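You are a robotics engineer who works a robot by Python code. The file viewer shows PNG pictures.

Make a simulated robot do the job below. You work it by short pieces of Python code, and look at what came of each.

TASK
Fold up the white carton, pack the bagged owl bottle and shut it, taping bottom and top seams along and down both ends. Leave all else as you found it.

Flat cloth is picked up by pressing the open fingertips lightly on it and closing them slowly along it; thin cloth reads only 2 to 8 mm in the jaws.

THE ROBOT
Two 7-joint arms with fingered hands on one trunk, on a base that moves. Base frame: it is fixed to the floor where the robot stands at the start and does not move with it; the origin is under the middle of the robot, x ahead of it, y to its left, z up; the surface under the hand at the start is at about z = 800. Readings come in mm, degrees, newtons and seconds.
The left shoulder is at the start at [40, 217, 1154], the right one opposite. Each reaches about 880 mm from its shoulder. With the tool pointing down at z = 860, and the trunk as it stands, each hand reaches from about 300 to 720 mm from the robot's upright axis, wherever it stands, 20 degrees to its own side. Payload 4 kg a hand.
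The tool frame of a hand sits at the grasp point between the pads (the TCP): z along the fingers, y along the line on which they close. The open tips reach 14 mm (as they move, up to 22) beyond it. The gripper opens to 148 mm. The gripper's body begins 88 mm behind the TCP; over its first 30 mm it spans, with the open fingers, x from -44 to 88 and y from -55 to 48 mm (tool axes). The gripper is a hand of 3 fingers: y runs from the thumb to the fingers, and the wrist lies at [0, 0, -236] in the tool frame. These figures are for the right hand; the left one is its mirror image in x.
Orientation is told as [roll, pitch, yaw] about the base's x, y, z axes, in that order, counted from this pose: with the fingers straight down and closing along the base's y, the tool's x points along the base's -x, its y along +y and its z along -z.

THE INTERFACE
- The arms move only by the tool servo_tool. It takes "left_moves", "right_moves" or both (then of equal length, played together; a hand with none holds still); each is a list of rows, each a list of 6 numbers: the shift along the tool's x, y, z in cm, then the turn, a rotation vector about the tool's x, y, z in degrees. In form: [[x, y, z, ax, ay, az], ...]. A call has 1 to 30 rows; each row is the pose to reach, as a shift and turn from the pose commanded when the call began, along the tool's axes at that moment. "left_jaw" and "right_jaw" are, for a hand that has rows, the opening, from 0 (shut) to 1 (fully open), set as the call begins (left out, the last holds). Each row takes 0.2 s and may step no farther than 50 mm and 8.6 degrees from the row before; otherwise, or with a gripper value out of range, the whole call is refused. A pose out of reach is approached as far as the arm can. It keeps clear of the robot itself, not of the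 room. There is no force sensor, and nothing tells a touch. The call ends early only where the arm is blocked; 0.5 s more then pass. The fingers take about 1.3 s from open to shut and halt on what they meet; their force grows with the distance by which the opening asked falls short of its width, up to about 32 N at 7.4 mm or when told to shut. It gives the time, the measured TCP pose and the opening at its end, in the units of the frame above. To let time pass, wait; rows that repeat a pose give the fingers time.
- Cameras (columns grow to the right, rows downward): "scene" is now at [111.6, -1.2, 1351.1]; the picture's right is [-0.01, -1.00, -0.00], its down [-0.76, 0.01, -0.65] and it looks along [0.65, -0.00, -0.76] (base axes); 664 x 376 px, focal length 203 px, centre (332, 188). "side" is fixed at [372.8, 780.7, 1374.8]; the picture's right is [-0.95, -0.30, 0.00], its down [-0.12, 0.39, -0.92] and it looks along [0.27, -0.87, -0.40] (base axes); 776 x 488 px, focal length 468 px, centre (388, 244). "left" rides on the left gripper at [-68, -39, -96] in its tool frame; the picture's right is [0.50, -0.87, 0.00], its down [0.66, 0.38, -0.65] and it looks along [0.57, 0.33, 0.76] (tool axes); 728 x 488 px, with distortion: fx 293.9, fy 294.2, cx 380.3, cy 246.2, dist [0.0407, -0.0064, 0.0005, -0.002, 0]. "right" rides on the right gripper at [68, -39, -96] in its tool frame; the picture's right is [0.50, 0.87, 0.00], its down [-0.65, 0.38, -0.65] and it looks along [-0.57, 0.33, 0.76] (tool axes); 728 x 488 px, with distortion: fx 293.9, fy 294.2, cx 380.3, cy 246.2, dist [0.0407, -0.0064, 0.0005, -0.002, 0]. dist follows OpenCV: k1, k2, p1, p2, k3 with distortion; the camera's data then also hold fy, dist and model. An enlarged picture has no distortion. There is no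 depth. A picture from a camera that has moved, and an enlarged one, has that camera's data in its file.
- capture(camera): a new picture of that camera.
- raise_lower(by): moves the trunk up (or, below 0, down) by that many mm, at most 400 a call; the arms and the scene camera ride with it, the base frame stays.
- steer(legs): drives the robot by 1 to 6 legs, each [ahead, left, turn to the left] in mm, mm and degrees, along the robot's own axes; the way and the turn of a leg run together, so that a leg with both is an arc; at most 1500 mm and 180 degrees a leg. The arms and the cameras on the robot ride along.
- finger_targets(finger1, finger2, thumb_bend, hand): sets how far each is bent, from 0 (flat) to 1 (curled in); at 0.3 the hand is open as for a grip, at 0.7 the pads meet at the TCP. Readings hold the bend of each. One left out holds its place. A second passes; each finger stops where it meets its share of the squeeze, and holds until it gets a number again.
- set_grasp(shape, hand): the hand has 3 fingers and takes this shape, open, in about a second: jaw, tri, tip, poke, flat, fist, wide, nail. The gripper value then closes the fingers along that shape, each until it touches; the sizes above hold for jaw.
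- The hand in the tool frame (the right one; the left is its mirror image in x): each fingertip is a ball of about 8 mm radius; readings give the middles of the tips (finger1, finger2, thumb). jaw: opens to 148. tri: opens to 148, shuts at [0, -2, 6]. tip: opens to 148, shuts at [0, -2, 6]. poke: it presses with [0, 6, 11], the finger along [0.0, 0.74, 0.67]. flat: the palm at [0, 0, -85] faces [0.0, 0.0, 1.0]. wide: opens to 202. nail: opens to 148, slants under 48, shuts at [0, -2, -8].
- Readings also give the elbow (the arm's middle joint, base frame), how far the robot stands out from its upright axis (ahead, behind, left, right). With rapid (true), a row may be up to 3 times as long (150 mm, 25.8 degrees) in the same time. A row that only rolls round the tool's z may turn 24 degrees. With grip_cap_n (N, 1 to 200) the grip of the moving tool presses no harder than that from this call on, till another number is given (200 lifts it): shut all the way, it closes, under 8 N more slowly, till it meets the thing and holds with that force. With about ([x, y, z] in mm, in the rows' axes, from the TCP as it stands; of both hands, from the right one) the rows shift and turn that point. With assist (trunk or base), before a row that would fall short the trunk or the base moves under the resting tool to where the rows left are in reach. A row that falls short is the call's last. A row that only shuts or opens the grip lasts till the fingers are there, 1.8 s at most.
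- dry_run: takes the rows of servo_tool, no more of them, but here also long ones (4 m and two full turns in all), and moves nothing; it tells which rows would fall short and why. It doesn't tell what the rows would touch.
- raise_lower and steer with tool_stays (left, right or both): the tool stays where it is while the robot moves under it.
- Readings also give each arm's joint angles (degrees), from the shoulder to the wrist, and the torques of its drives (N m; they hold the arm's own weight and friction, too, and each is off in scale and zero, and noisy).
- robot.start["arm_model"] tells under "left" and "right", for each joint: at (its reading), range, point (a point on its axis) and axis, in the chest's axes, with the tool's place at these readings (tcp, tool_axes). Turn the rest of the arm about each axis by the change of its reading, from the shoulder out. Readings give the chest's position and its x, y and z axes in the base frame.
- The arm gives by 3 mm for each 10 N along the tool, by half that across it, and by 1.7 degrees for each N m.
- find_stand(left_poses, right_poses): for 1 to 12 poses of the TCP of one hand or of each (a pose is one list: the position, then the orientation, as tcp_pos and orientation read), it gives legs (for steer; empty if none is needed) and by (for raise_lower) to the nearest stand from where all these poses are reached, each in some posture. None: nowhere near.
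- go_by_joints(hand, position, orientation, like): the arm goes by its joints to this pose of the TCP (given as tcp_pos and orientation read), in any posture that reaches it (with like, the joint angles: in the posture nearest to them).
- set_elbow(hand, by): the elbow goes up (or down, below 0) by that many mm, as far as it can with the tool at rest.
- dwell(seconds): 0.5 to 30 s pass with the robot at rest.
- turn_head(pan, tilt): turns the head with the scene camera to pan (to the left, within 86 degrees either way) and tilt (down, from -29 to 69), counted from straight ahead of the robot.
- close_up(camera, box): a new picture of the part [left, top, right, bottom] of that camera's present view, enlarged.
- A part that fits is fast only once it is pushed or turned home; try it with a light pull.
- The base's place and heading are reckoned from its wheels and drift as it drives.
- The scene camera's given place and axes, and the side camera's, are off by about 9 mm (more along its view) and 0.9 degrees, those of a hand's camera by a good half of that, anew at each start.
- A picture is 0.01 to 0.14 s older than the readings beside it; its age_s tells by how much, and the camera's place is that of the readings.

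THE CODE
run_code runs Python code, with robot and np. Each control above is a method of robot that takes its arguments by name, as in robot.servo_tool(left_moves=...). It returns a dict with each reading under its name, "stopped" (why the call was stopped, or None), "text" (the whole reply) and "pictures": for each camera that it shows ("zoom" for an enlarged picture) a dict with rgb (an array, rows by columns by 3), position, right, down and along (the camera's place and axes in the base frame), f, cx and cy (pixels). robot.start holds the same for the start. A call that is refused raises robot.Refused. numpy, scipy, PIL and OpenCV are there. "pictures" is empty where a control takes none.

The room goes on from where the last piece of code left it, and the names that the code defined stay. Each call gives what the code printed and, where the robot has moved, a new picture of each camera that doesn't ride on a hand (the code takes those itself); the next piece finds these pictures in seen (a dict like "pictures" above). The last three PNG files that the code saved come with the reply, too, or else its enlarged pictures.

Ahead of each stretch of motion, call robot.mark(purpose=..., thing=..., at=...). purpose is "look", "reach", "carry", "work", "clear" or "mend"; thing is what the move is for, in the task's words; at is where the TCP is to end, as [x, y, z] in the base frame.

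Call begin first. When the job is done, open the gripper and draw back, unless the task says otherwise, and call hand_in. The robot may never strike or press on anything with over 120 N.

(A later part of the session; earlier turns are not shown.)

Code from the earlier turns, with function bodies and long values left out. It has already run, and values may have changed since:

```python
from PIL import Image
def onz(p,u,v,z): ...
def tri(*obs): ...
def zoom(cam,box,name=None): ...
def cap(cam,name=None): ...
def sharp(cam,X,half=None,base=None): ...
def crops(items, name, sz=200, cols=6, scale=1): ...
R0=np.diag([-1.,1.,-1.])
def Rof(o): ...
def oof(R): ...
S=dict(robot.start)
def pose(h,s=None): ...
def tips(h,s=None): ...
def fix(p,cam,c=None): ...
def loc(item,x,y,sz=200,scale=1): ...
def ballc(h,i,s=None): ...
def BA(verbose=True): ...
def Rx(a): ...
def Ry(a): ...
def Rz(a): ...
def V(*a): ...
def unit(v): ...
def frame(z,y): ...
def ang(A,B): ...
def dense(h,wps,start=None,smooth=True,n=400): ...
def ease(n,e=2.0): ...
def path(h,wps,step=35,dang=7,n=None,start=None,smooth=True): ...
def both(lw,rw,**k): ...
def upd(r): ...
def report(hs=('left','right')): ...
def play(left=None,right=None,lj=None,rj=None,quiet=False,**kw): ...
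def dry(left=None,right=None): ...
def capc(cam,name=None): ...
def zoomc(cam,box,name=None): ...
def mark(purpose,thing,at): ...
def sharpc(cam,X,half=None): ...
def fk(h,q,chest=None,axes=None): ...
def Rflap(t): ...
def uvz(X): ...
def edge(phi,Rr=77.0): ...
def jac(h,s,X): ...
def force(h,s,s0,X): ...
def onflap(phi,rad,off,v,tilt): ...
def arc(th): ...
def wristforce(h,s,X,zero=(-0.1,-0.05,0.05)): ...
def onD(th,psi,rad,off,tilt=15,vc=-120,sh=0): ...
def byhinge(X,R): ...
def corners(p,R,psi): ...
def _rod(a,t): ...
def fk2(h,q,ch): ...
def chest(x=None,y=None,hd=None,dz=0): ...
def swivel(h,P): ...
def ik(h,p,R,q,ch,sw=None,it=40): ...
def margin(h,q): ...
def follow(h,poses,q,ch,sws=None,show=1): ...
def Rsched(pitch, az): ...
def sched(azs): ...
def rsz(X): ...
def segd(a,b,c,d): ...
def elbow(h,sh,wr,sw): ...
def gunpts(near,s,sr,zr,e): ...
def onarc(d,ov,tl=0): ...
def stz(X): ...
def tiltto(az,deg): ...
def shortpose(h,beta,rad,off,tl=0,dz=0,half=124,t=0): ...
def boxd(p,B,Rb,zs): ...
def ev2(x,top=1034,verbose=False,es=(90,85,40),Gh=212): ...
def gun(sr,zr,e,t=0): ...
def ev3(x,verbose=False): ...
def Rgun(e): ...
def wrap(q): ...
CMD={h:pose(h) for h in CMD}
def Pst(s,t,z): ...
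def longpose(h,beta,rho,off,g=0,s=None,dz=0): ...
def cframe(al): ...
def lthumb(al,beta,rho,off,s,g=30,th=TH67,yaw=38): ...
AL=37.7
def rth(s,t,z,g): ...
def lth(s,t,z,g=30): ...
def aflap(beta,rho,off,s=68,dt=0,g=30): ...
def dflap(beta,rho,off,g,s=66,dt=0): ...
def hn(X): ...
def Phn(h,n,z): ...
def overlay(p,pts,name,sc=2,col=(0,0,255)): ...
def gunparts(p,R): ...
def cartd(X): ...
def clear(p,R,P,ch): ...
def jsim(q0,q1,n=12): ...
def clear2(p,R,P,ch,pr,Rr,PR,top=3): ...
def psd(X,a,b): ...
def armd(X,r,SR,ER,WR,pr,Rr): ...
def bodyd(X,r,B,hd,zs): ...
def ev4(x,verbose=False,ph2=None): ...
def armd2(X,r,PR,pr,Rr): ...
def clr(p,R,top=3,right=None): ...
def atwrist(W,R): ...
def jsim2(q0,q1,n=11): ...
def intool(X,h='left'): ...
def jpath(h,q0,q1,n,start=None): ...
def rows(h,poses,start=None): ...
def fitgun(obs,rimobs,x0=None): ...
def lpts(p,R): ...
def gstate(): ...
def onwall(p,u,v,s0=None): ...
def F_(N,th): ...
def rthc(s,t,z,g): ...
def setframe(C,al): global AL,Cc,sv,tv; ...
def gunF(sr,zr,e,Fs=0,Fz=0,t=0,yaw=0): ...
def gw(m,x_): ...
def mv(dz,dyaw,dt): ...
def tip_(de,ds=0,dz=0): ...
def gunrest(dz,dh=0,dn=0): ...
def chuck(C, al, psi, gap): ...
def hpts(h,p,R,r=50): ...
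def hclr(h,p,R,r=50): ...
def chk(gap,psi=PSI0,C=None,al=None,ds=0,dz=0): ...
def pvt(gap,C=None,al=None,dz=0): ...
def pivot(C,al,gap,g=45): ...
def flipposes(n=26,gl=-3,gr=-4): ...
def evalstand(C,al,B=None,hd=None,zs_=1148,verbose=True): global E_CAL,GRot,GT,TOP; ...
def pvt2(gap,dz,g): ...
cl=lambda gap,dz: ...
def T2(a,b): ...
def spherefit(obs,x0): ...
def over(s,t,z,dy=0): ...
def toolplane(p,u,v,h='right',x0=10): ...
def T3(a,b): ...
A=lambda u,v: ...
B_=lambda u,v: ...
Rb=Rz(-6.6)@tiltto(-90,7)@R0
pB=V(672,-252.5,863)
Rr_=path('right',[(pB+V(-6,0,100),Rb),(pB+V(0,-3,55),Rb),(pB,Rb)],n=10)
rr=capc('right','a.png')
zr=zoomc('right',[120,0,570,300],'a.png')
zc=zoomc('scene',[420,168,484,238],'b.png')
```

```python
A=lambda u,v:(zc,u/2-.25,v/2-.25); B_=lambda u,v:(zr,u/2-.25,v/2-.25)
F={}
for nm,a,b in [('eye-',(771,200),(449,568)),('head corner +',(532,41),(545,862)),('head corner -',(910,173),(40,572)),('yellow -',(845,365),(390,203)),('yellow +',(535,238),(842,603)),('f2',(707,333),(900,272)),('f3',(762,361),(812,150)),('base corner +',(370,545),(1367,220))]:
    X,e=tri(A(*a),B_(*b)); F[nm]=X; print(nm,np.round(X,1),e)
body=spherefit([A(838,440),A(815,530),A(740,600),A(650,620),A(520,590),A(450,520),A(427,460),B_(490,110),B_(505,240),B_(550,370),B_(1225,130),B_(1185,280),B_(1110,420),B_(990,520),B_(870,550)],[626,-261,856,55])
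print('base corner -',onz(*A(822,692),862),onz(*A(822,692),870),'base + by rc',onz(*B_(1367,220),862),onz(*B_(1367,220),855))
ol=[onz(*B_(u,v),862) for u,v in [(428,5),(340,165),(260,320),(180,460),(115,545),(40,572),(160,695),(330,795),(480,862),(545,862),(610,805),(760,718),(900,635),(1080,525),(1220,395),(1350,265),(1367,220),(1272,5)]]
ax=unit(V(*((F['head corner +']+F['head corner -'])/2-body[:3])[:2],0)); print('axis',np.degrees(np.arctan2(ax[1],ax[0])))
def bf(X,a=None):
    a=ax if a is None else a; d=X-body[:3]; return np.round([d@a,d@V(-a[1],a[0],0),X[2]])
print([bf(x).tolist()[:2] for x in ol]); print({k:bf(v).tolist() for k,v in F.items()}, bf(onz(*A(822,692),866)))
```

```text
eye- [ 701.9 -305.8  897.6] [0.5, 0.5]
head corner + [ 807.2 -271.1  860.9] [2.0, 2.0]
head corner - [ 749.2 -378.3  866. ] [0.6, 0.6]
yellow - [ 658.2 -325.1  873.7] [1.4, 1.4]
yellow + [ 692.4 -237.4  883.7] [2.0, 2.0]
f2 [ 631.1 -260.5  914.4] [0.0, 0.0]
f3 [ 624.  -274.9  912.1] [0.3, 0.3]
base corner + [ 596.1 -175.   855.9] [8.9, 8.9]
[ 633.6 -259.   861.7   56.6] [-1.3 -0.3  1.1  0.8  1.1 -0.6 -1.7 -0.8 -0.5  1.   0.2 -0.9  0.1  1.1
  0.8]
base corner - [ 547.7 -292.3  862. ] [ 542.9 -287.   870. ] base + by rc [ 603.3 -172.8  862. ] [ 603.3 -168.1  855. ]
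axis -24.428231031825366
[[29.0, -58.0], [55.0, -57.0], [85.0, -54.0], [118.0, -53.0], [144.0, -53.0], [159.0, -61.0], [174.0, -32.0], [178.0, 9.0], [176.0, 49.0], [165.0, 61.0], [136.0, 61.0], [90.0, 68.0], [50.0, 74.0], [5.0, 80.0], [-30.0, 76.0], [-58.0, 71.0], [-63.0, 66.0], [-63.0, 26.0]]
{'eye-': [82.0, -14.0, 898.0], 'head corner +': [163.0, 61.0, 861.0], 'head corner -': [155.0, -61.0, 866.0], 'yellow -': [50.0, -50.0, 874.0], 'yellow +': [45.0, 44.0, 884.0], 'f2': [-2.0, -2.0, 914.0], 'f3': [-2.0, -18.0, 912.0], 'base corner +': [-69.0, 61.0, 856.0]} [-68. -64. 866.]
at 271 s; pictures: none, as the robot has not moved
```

```python
BA=-24.5; bx=Rz(BA)@V(1,0,0); by=Rz(BA)@V(0,1,0); BC=V(body[0],body[1],0)
Rb=Rz(-26.7)@tiltto(-90,7)@R0
pB=BC+53*bx+22*by+V(0,0,862)
Rr_=path('right',[(pB+V(0,0,70)-3*by,Rb),(pB+V(0,0,30)-1*by,Rb),(pB,Rb)],step=18,dang=6); print(len(Rr_))
mark('reach','bagged owl bottle',pB)
play(right=Rr_)
print([bf(x).tolist() for x in tips('right')])
rr=capc('right','a.png'); zc=zoomc('scene',[415,150,495,245],'b.png')
```

```text
10
right tcp [ 691.3 -261.9  862. ] err [ 0.4 -0.9 -0. ] rot err [ 0.4 -0.2 -0.2] gap 193.6 J [80, 54, -98, 78, -111, 78, 124] elbow [ 431. -400. 1181.]
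[[-35.0, 76.0, 877.0], [147.0, 67.0, 878.0], [49.0, -83.0, 859.0]]
at 274 s; pictures: scene, side, a.png, b.png
```

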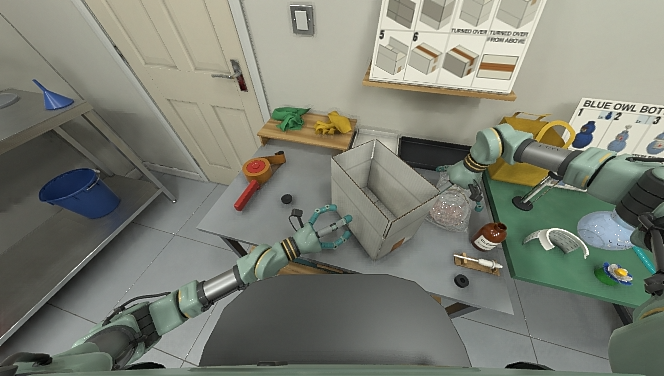

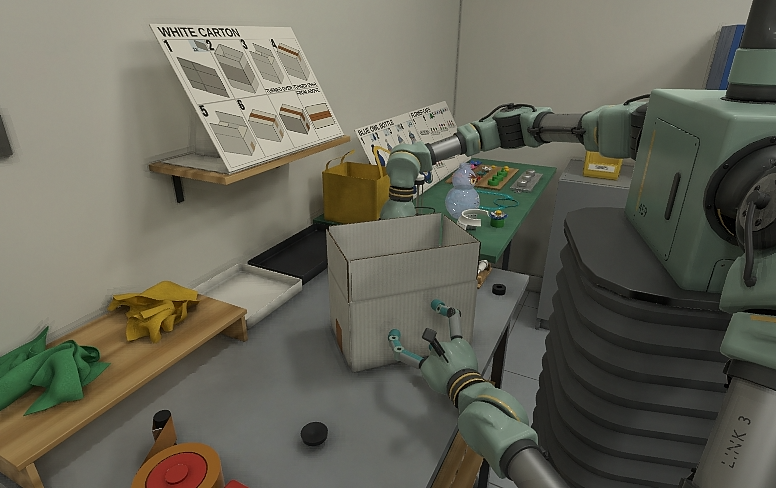

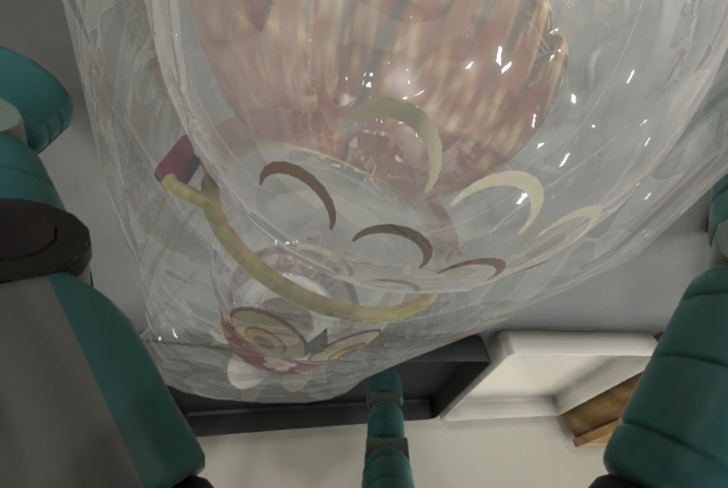

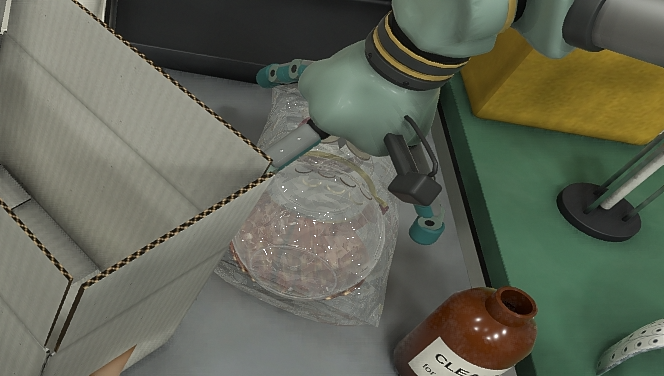

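```python
play(right=[(pB,Rb)]*5,rj=0.0)
print([bf(x).tolist() for x in tips('right')],[np.round(intool(x,'right'),1) for x in tips('right')],S['right_bend'])
r1_=capc('right','a.png'); Sb=dict(S)
mark('carry','bagged owl bottle',over(-2,26,884)[0])
play(right=path('right',[(pB+V(0,0,25),Rb)],n=4))
print([np.round(intool(x,'right'),1) for x in tips('right')],S['right_bend'],force('right',S,Sb,pose('right')[0]))
r2_=capc('right','b.png'); zc=zoomc('scene',[415,150,495,245],'c.png')
```

```text
right tcp [ 691.7 -260.9  861.1] err [ 0.8  0.1 -0.9] rot err [ 0.5 -0.3 -0.2] gap 167.8 J [80, 54, -98, 78, -111, 78, 124] elbow [ 431. -400. 1181.]
[[-19.0, 69.0, 864.0], [131.0, 64.0, 864.0], [50.0, -74.0, 852.0]] [array([74.7, 43.6,  2.9]), array([-75. ,  44.9,   3.5]), array([ -0.3, -96.5,  -3.9])] [0.26, 0.25, 0.12]
right tcp [ 691.  -260.6  886.8] err [ 0.1  0.4 -0.2] rot err [ 0.4 -0.3 -0.2] gap 143.2 J [83, 55, -98, 80, -111, 82, 124] elbow [ 430. -404. 1196.]
[array([62.3, 41.9,  7. ]), array([-55.1,  33.7,  11.1]), array([  0. , -90.1,   1.7])] [0.34, 0.39, 0.31] (array([ 0.1, -0.9, -3. ]), [0.03, 0.27, -0.06, 0.31, -0.02, -0.04, 0.08])
at 277 s; pictures: scene, side, a.png, b.png, c.png
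```

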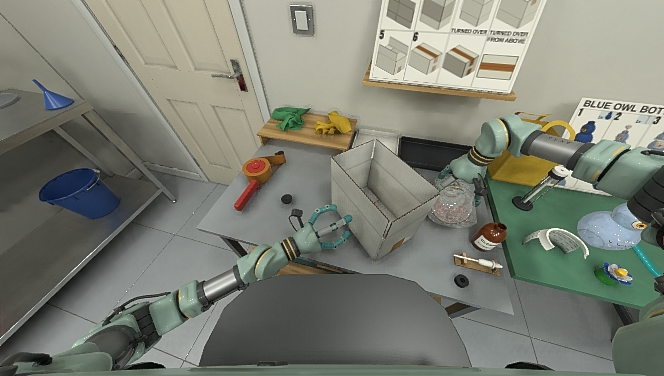

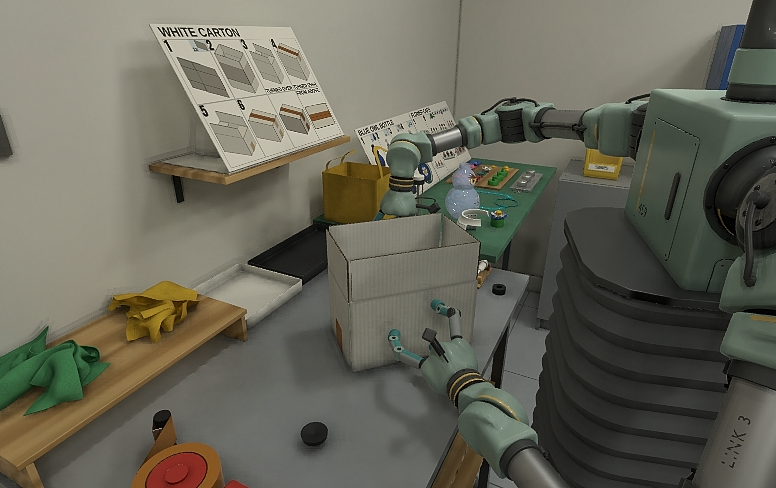

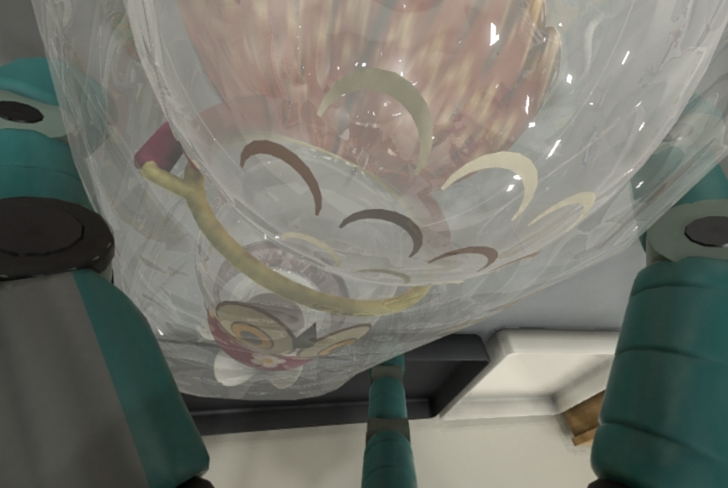

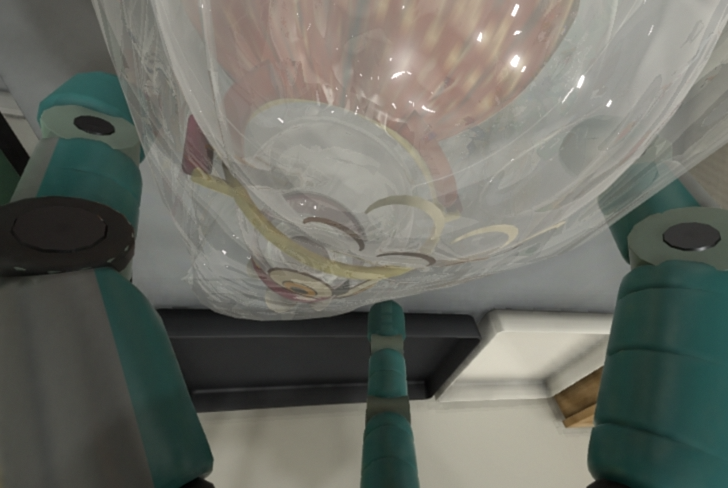

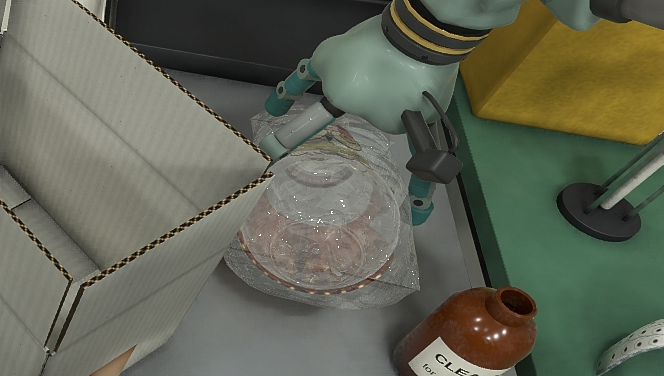

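```python
mark('mend','bagged owl bottle',pB+V(0,0,6))
play(right=path('right',[(pB+V(0,0,6),Rb)],n=3),quiet=True)
play(right=[(pB+V(0,0,6),Rb),(pB+V(0,0,8),Rb),(pB+V(0,0,14),Rb)],rj=0.92,quiet=True)
def Rpinch(A,pitch=15): return tiltto(A,pitch)@Rz(A+150)@R0
Rt=Rpinch(-12); print(np.round(Rt[:,2],2),np.round(Rt@V(68,-39,-96)),np.round(Rt@V(-71,41,6)))
w=[(pB+V(-4,0,55),Rb),(V(672,-262,955),Rz(20)@R0),(V(650,-262,962),tiltto(-12,7)@Rz(80)@R0),(V(630,-260,955),Rt)]
Rr_=path('right',w,step=25,dang=8.3); print(len(Rr_))
d=dry(right=Rr_)
if 'every row is in reach' in d['text']:
    play(right=Rr_)
    rr=capc('right','a.png'); zc=zoomc('scene',[415,150,495,245],'b.png')
```

```text
[-0.2  0.1 -1. ] [ 98. -21.  72.] [-79.  17.  15.]
24
every row is in reach
right fingertips at the last pose, as now bent (base frame): [[661.0, -356.0, 947.0], [537.0, -240.0, 987.0], [699.0, -185.0, 948.0]]
right tcp [ 631.1 -259.4  955.5] err [1.1 0.6 0.5] rot err [-0.  -0.1 -0.3] gap 186.6 J [101, 51, -118, 80, -100, 100, -49] elbow [ 443. -388. 1266.]
at 286 s; pictures: scene, side, a.png, b.png
```

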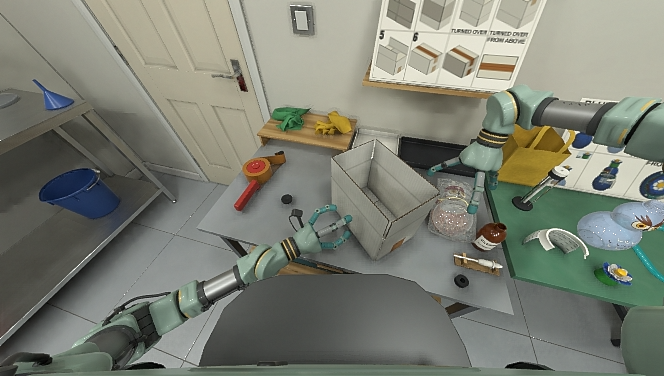

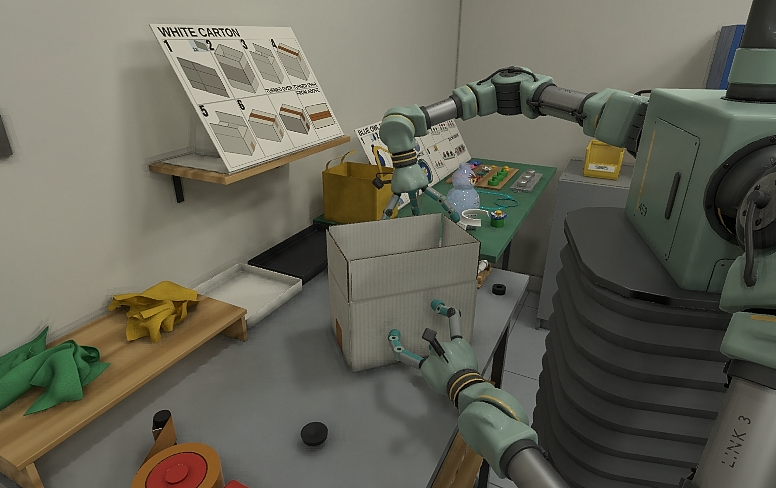

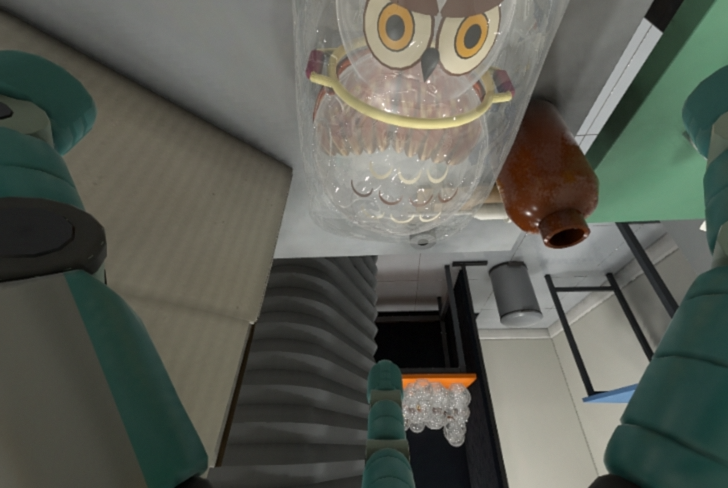

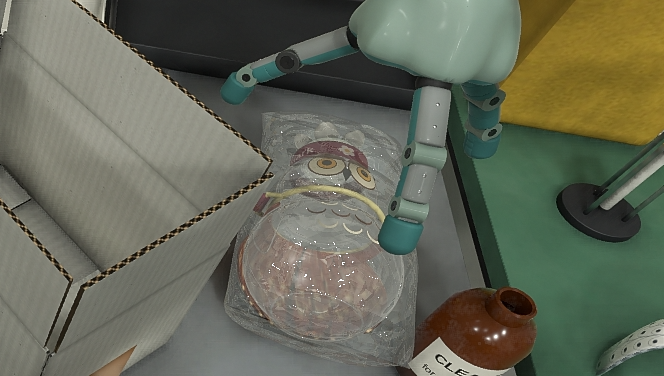

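```python
zr=zoomc('right',[230,0,620,260],'a.png'); zc=zoomc('scene',[420,172,488,246],'b.png')
Image.fromarray(zr['rgb']).resize((zr['rgb'].shape[1]*2,zr['rgb'].shape[0]*2),Image.LANCZOS).save('a.png')
Image.fromarray(zc['rgb']).resize((1328,752),Image.LANCZOS).save('b.png'); print(zr['rgb'].shape)
```

```text
(485, 728, 3)
at 286 s; pictures: a.png, b.png
```

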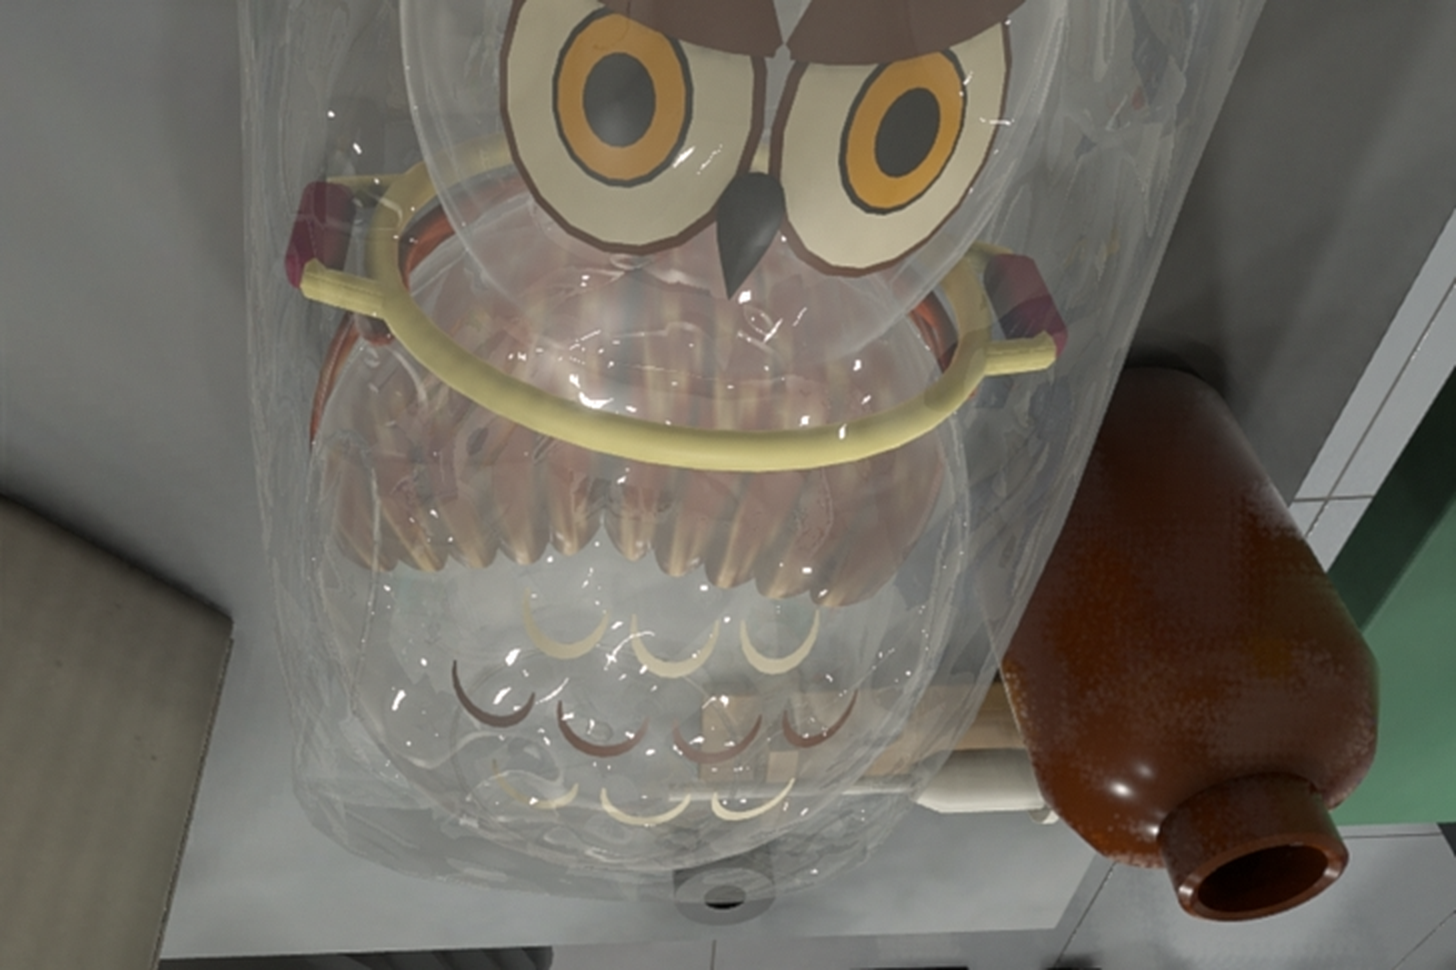

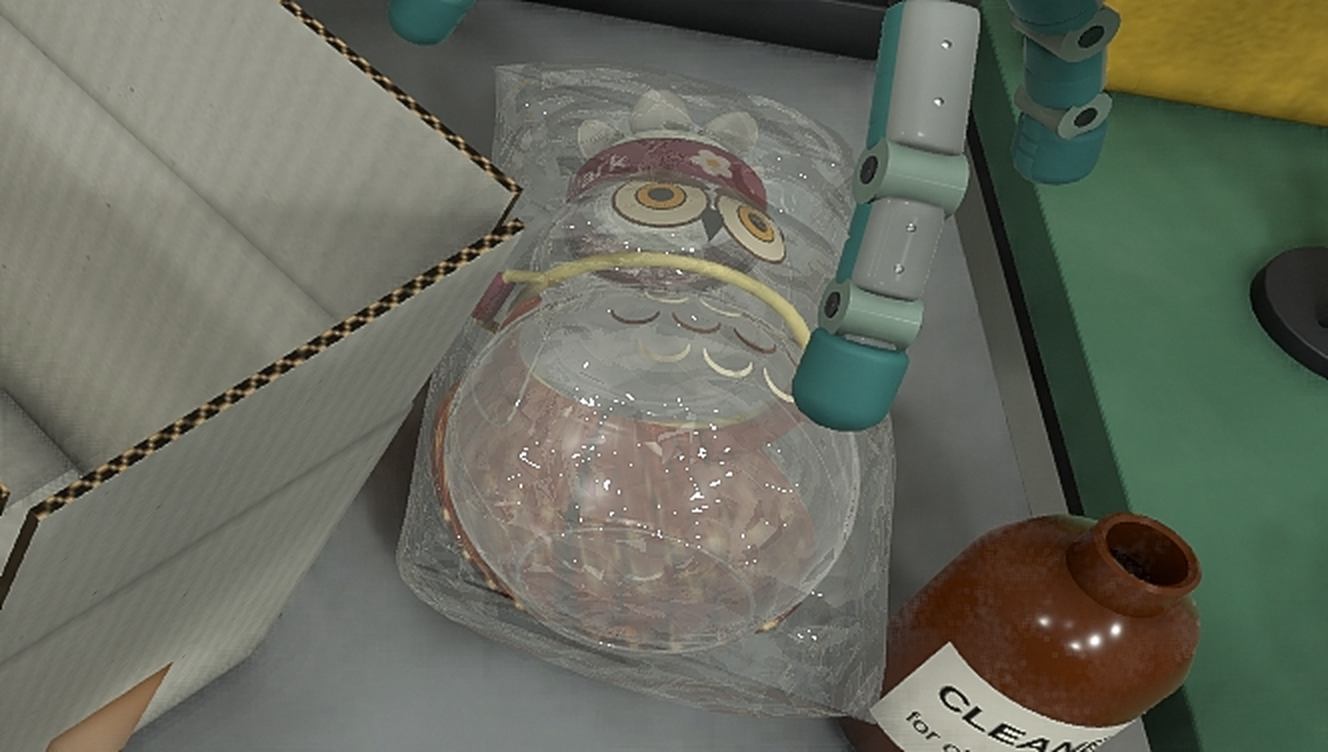

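```python
A=lambda u,v:(zc,u/2-.25,v/2-.25); B_=lambda u,v:(zr,u/2-.25,v/2-.25)
F={}
for nm,a,b in [('eye+',(660,195),(620,100)),('eye-',(759,222),(906,133)),('beak',(710,242),(730,298)),('yellow +',(507,275),(305,287)),('f1',(663,361),(545,808)),('f2',(728,376),(647,823)),('brown neck',(1148,553),(1262,875))]:
    X,e=tri(A(*a),B_(*b)); F[nm]=X; print(nm,np.round(X,1),e)
body=spherefit([A(858,490),A(835,570),A(760,635),A(660,653),A(530,610),A(460,520),A(447,440),A(490,345),B_(313,470),B_(325,620),B_(380,745),B_(520,845),B_(660,875),B_(840,805),B_(935,670),B_(970,520)],[606,-261,860,56])
hc=onz(*A(497,66),862); print('head corner +',hc,'base corner -',onz(*A(885,718),864),'yellow -',onz(*B_(1053,352),874))
ym=(F['yellow +']+onz(*B_(1053,352),874))/2
for nm,X in [('eyes',(F['eye+']+F['eye-'])/2),('beak',F['beak']),('ym',ym)]: d=X-body[:3]; print(nm,np.degrees(np.arctan2(d[1],d[0])),np.linalg.norm(d[:2]))
d=F['eye+']-F['eye-']; print('eye normal',np.degrees(np.arctan2(d[1],d[0]))-90); d=F['yellow +']-onz(*B_(1053,352),874); print('yellow normal',np.degrees(np.arctan2(d[1],d[0]))-90); d=hc-body[:3]; print('corner',np.degrees(np.arctan2(d[1],d[0]))-np.degrees(np.arctan2(61,163)))
ax=Rz(-13)@V(1,0,0)
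print([bf(onz(*B_(u,v),862)).tolist()[:2] for u,v in [(238,10),(248,350),(270,570),(297,750),(297,795),(1262,10),(1165,250),(1085,465),(1000,665),(915,790)]])
```

```text
eye+ [ 679.  -273.4  896.8] [0.0, 0.0]
eye- [ 670.4 -300.8  897.4] [0.6, 0.6]
beak [ 659.  -282.3  898.9] [0.3, 0.3]
yellow + [ 658.8 -229.6  874.1] [0.1, 0.1]
f1 [ 597.8 -246.7  914.3] [0.9, 0.9]
f2 [ 593.  -262.1  916.3] [0.2, 0.2]
brown neck [ 548.8 -362.4  910.4] [0.8, 0.8]
[ 596.6 -263.3  859.4   55.8] [-0.4  0.1  0.5  0.2  0.2 -0.8 -0.3  0.9  0.6 -0.5  0.2 -1.   0.5  0.8
 -0.7 -0.4]
head corner + [ 767. -254.  862.] base corner - [ 515.7 -307.1  864. ] yellow - [ 629.5 -325.1  874. ]
eyes -16.984268442530386 81.63112325233593
beak -16.95644511423607 65.15974225550711
ym -16.498465147912302 49.5571755972366
eye normal -17.506342006338073
yellow normal -17.028489220283376
corner -17.390838260295574
[[78.0, 52.0], [38.0, 59.0], [-2.0, 64.0], [-48.0, 68.0], [-63.0, 71.0], [80.0, -67.0], [54.0, -68.0], [21.0, -71.0], [-22.0, -72.0], [-59.0, -66.0]]
at 286 s; pictures: none, as the robot has not moved
```

```python
BA=-17; ax=Rz(BA)@V(1,0,0); by=Rz(BA)@V(0,1,0); BC=V(body[0],body[1],0)
Rb=Rpinch(BA); mP=V(33.8,-19.5,6)
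pB=BC+42*ax-0.5*by+V(0,0,857)-Rb@mP
CMD['right']=(CMD['right'][0]+V(.8,.4,.4),CMD['right'][1])
Rr_=path('right',[(pB+V(2,0,50),Rb),(pB,Rb)],step=18); print(len(Rr_),pB)
mark('reach','bagged owl bottle',pB)
play(right=Rr_)
print([bf(x).tolist() for x in tips('right')])
r0_=capc('right','a.png')
r=robot.finger_targets(finger1=0.40,thumb_bend=0.40,finger2=0.34,hand='right'); upd(r)
print([bf(x).tolist() for x in tips('right')],[np.round(intool(x,'right'),1) for x in tips('right')],S['right_bend'])
r1_=capc('right','b.png'); zc=zoomc('scene',[415,150,495,245],'c.png')
```

```text
8 [ 602.1 -265.5  872.9]
right tcp [ 603.3 -265.4  871.8] err [ 1.2  0.1 -1.1] rot err [ 0.2  0.  -0.3] gap 186.6 J [91, 55, -116, 84, -100, 88, -38] elbow [ 432. -404. 1221.]
[[58.0, -88.0, 864.0], [-88.0, 0.0, 904.0], [58.0, 88.0, 866.0]]
[[38.0, -64.0, 858.0], [-67.0, 0.0, 885.0], [48.0, 74.0, 859.0]] [array([61.1, 37.8,  5. ]), array([-65.1,  37.3,   5.9]), array([ -0.5, -86.1,   2. ])] [0.36, 0.34, 0.32]
at 289 s; pictures: scene, side, a.png, b.png, c.png
```

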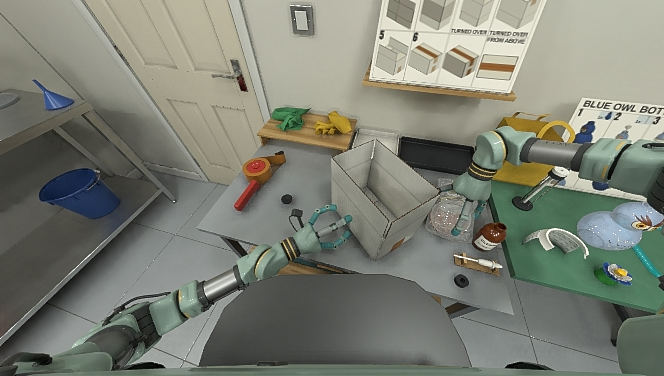

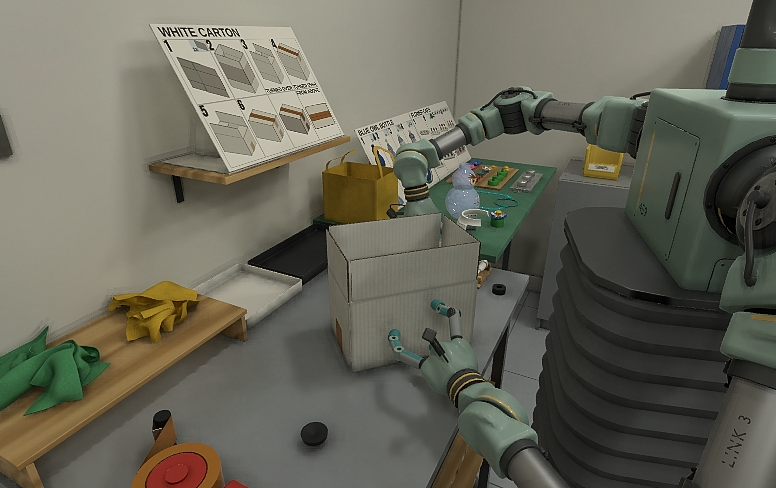

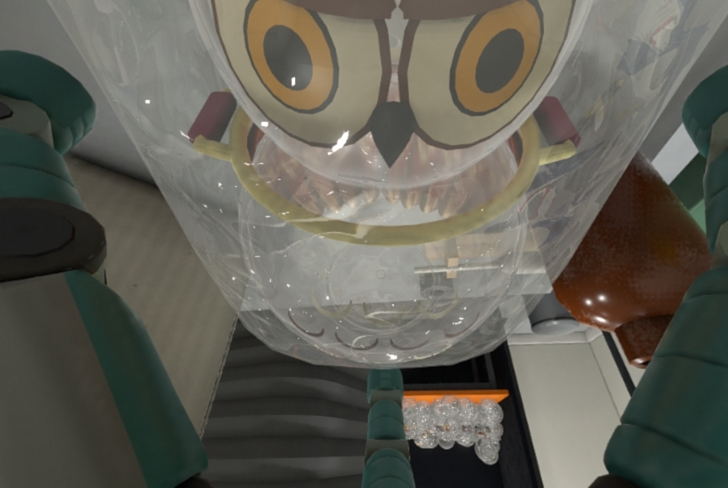

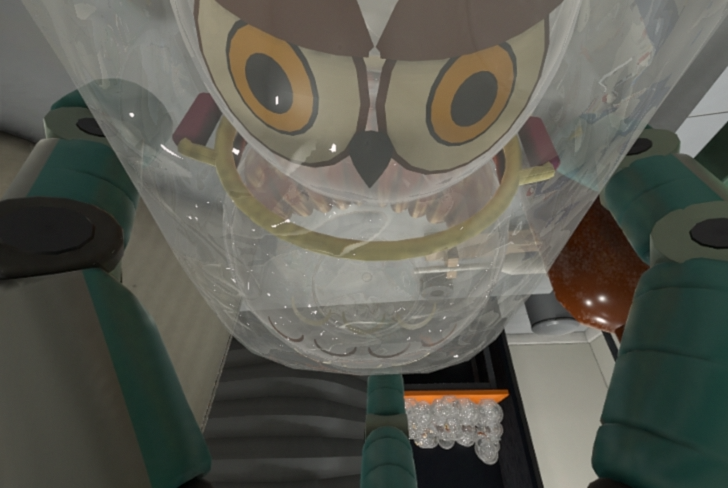

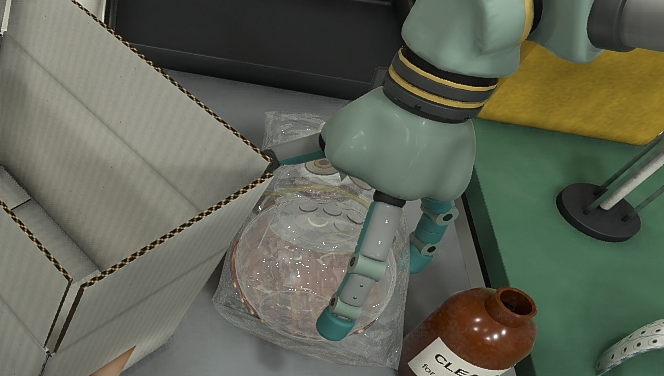

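```python
import inspect
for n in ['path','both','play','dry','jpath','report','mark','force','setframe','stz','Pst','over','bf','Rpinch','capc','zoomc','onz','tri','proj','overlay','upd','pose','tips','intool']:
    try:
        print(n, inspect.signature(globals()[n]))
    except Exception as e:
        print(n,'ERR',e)
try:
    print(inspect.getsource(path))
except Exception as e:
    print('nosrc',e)
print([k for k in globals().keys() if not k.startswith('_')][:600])
```

```text
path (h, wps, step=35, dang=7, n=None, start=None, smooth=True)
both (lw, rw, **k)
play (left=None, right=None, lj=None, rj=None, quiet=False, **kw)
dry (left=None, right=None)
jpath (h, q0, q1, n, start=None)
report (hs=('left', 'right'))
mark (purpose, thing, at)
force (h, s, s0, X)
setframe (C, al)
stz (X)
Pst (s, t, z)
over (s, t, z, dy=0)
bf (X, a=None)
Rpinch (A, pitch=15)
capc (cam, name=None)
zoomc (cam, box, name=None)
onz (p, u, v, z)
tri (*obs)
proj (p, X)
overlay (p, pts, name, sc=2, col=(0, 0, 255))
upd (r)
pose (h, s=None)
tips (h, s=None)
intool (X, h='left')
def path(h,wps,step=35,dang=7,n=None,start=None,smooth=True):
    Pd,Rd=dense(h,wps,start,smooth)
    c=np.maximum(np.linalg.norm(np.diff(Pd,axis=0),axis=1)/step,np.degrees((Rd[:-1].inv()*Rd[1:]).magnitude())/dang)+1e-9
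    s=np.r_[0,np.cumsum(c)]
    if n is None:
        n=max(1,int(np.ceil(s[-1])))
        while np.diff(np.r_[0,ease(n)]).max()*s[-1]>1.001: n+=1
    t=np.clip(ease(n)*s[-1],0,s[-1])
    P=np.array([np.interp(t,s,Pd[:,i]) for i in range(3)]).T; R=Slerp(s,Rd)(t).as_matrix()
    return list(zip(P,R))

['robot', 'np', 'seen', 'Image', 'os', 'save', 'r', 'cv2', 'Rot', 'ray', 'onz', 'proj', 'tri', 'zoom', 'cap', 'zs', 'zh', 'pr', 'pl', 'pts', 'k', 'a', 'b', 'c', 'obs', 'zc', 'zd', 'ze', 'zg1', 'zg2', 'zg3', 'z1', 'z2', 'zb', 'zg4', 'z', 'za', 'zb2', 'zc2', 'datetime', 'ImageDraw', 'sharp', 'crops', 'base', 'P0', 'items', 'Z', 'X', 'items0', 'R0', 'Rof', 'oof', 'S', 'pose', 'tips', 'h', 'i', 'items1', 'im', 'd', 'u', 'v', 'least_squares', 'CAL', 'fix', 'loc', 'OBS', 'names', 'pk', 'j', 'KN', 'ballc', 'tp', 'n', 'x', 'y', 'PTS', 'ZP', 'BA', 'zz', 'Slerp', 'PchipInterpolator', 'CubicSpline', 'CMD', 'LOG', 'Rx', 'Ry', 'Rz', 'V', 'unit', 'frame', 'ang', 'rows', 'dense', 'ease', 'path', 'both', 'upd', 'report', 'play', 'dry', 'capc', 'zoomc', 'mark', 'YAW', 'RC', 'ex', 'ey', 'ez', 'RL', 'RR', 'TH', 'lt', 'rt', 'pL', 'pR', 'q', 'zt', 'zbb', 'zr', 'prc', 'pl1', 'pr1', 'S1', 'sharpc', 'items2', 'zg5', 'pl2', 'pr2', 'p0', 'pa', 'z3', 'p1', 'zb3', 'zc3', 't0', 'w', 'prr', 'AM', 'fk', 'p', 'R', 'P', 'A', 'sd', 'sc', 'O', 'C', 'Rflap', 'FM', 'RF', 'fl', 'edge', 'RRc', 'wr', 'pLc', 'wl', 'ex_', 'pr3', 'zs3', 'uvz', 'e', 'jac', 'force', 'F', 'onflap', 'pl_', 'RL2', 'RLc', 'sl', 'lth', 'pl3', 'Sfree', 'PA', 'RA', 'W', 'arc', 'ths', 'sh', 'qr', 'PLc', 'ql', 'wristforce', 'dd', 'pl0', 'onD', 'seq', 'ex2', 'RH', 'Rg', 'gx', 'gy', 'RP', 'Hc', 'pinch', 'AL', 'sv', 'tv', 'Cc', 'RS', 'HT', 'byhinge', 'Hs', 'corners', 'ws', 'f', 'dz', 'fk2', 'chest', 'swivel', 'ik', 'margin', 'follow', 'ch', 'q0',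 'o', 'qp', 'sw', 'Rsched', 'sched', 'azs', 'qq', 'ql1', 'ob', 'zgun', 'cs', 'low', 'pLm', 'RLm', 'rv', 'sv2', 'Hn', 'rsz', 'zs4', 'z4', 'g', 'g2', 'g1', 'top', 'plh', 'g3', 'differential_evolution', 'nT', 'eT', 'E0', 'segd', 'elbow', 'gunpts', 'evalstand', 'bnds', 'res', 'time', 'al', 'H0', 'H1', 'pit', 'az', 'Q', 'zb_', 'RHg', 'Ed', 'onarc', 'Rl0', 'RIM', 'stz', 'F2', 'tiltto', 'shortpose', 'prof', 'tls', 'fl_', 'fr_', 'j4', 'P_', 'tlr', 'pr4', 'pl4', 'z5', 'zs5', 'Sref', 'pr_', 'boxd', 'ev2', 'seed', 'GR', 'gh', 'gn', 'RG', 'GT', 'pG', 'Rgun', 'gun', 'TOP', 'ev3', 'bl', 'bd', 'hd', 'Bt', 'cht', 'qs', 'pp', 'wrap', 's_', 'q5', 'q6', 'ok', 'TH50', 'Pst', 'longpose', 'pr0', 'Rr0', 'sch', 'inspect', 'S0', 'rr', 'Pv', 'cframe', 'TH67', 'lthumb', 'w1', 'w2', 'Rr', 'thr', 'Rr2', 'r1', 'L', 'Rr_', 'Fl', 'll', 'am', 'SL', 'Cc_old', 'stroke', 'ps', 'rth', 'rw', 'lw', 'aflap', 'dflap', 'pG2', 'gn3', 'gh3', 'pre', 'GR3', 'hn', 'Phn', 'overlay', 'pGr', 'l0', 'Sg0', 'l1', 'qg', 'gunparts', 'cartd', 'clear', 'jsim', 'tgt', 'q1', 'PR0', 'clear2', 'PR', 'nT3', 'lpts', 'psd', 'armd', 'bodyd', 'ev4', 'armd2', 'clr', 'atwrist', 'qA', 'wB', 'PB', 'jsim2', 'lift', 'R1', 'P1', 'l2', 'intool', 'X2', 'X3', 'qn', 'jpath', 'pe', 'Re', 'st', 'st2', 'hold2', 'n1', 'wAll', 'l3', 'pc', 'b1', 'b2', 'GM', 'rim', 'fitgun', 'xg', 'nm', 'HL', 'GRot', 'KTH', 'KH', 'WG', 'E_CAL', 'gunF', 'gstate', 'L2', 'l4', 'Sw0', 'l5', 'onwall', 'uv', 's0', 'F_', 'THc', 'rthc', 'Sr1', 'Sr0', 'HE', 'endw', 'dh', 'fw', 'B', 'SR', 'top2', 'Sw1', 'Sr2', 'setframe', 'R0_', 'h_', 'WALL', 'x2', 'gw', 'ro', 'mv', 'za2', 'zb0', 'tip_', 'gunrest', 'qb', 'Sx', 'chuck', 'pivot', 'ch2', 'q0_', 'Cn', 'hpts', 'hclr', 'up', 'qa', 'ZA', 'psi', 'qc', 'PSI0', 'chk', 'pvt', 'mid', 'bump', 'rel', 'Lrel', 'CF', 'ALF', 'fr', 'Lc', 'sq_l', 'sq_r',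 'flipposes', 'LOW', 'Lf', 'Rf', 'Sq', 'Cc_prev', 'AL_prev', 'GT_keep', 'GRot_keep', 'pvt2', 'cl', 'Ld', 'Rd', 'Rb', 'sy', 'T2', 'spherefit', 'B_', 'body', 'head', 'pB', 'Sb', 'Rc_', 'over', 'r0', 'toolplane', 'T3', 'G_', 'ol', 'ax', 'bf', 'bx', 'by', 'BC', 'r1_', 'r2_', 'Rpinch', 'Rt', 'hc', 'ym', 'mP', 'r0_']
at 289 s; pictures: none, as the robot has not moved
```

```python
r0=capc('right','r0'); s0_=capc('scene','s0'); d0=capc('side','d0'); report()
```

```text
Traceback (most recent call last):
  File "code189", line 1, in <module>
    r0=capc('right','r0'); s0_=capc('scene','s0'); d0=capc('side','d0'); report()
  File "code11", line 74, in capc
    def capc(cam,name=None): return fix(cap(cam,name),cam)
                                        ~~~^^^^^^^^^^
  File "code4", line 33, in cap
    if name: save(p,name)
             ~~~~^^^^^^^^
  File "code1", line 6, in save
    Image.fromarray(p['rgb']).save(name)
    ~~~~~~~~~~~~~~~~~~~~~~~~~~~~~~^^^^^^
ValueError: unknown file extension:
at 289 s; pictures: none, as the robot has not moved
```

```python
r0=capc('right','r0.png'); s0_=capc('scene','s0.png'); d0=capc('side','d0.png'); report()
```

```text
left tcp [529.4  85.1 892.1] err [ 0.2 -0.5 -0.4] rot err [ 0.   0.1 -0.1] gap 83.8 J [17, 35, -60, 110, -139, -3, -37] elbow [200. 480. 934.]
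right tcp [ 603.2 -265.5  871.5] err [ 1.1 -0.  -1.4] rot err [ 0.2  0.  -0.3] gap 122.4 J [91, 55, -116, 84, -100, 88, -38] elbow [ 432. -404. 1221.]
at 289 s; pictures: r0.png, s0.png, d0.png
```

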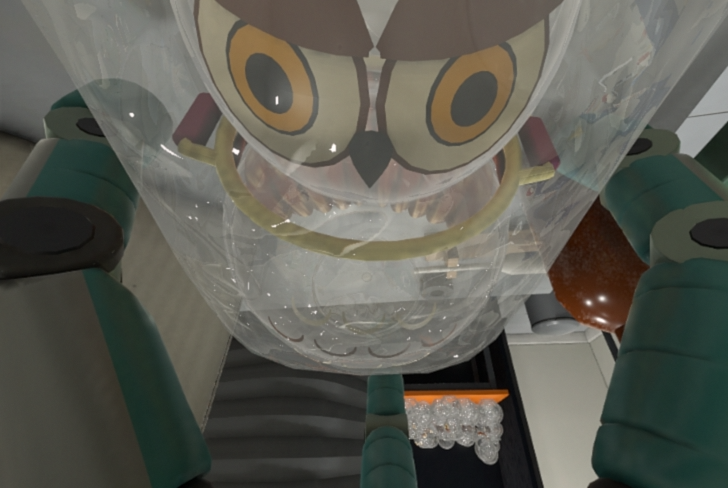

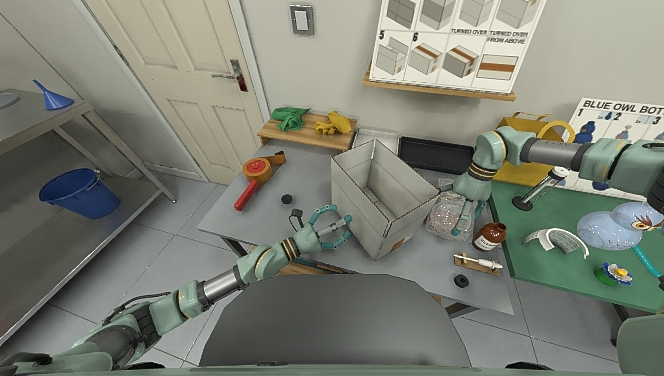

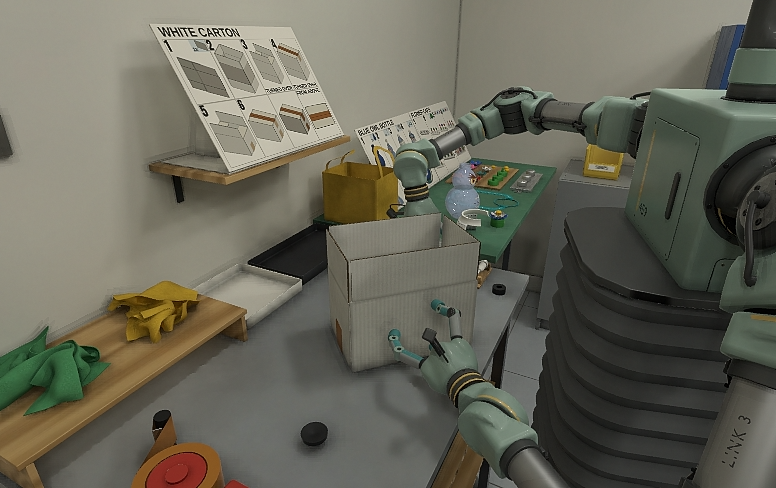

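```python
print(CMD['right'][0], S['right_finger_bends'] if 'right_finger_bends' in S else [k for k in S if 'right' in k])
Spick=dict(S)
pB0=CMD['right'][0].copy(); Rb=CMD['right'][1]
mark('carry','bagged owl bottle',Pst(-30,0,880))
play(right=path('right',[(pB0+V(0,0,25),Rb)],step=8))
r1=capc('right','r1.png')
print([ (k,S[k]) for k in S if 'right' in k and ('bend' in k or 'finger' in k)])
print(force('right',S,Spick,pose('right')[0]))
zoomc('scene',[400,140,540,280],'z1.png')
```

```text
[ 602.1 -265.5  872.9] ['right_tcp_pos', 'right_orientation', 'right_finger_gap', 'right_shape', 'right_bend', 'right_fingertips', 'right_joint angles', 'right_joint torques', 'right_elbow', "right joints allow a turn about the tool's z of", 'right hand out of reach, approached as far as the arm can']
right tcp [ 601.4 -265.3  896.4] err [-0.7  0.2 -1.5] rot err [ 0.2  0.  -0.2] gap 122.5 J [94, 56, -116, 86, -101, 91, -38] elbow [ 429. -410. 1231.]
[('right_finger_gap', 122.5), ('right_bend', [0.35, 0.34, 0.32]), ('right_fingertips', [[63.0, 38.8, 5.0], [-63.6, 36.9, 5.4], [0.2, -85.2, 3.3]])]
(array([ 0.4,  0.2, -0.7]), [0.28, 0.01, -0.2, 0.29, -0.04, -0.02, -0.04])
at 291 s; pictures: scene, side, r1.png, z1.png
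```

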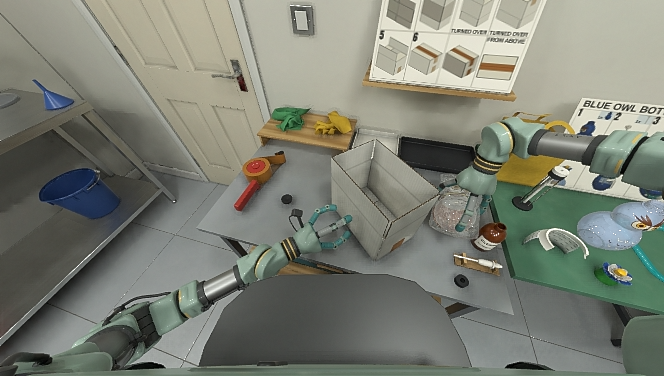

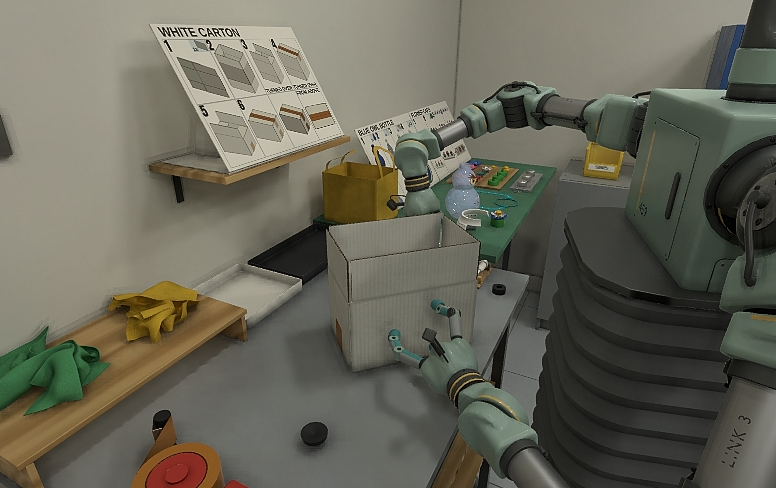

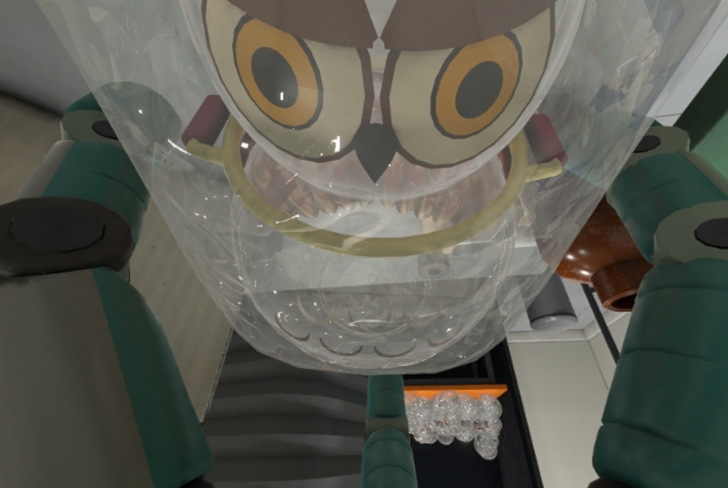

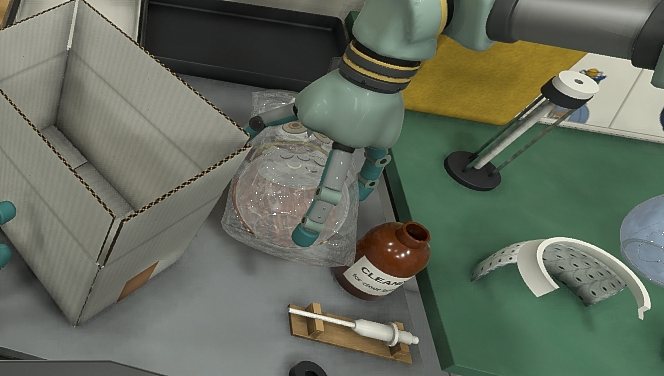

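```python
T=tips('right'); print(T); print([bf(t_) for t_ in T]); print('body',body,'ax',ax)
pT,RT=pose('right')
mPn=(np.array(S['right_fingertips'][0])+np.array(S['right_fingertips'][2]))/2; print('mid',mPn)
# pair direction in base
dpair=T[2]-T[0]; print('pair az',np.degrees(np.arctan2(dpair[1],dpair[0])),np.linalg.norm(dpair),dpair[2])
Rc2=Rpinch(AL)
for s_ in (-8,):
    pc2=Pst(s_,0,0)-Rc2@mPn; pc2[2]=1130
    print(pc2,[stz(pc2+Rc2@np.array(f_)) for f_ in S['right_fingertips']])
    print('cam',stz(pc2+Rc2@V(68,-39,-96)),'wrist',stz(pc2+Rc2@V(0,0,-236)))
w=path('right',[(pB0+V(0,0,150),Rb),(pB0+V(0,20,245),Rpinch(-12)),(pc2,Rc2)],step=25,dang=5)
print(len(w)); d=dry(right=w)
pd_=pc2.copy(); pd_[2]=877
d=dry(right=w[::3]+[w[-1]]+[(pc2+(pd_-pc2)*k/6,Rc2) for k in range(1,7)])
```

```text
[[ 613.4 -337.1  882.2]
 [ 532.2 -244.1  910.3]
 [ 661.8 -206.8  882.3]]
[array([ 38., -66., 882.]), array([-67.,  -1., 910.]), array([ 46.,  73., 882.])]
body [ 596.6 -263.3  859.4   55.8] ax [ 1.  -0.3  0. ]
mid [ 31.6 -23.2   4.2]
pair az 69.62375857798999 139.0062228822868 0.11125358637298177
[ 567.7  -41.3 1130. ] [array([ -11.9,  -69.4, 1116.1]), array([-117. ,   -4.4, 1143.8]), array([  -4.1,   69.4, 1115.7])]
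cam [  56.    -4.5 1202.4] wrist [  16.5   -4.3 1358. ]
22
every row is in reach
right fingertips at the last pose, as now bent (base frame): [[634.0, -72.0, 1115.0], [511.0, -85.0, 1143.0], [556.0, 42.0, 1115.0]]
every row is in reach
right fingertips at the last pose, as now bent (base frame): [[634.0, -72.0, 862.0], [511.0, -85.0, 890.0], [556.0, 42.0, 862.0]]
at 291 s; pictures: scene, side
```

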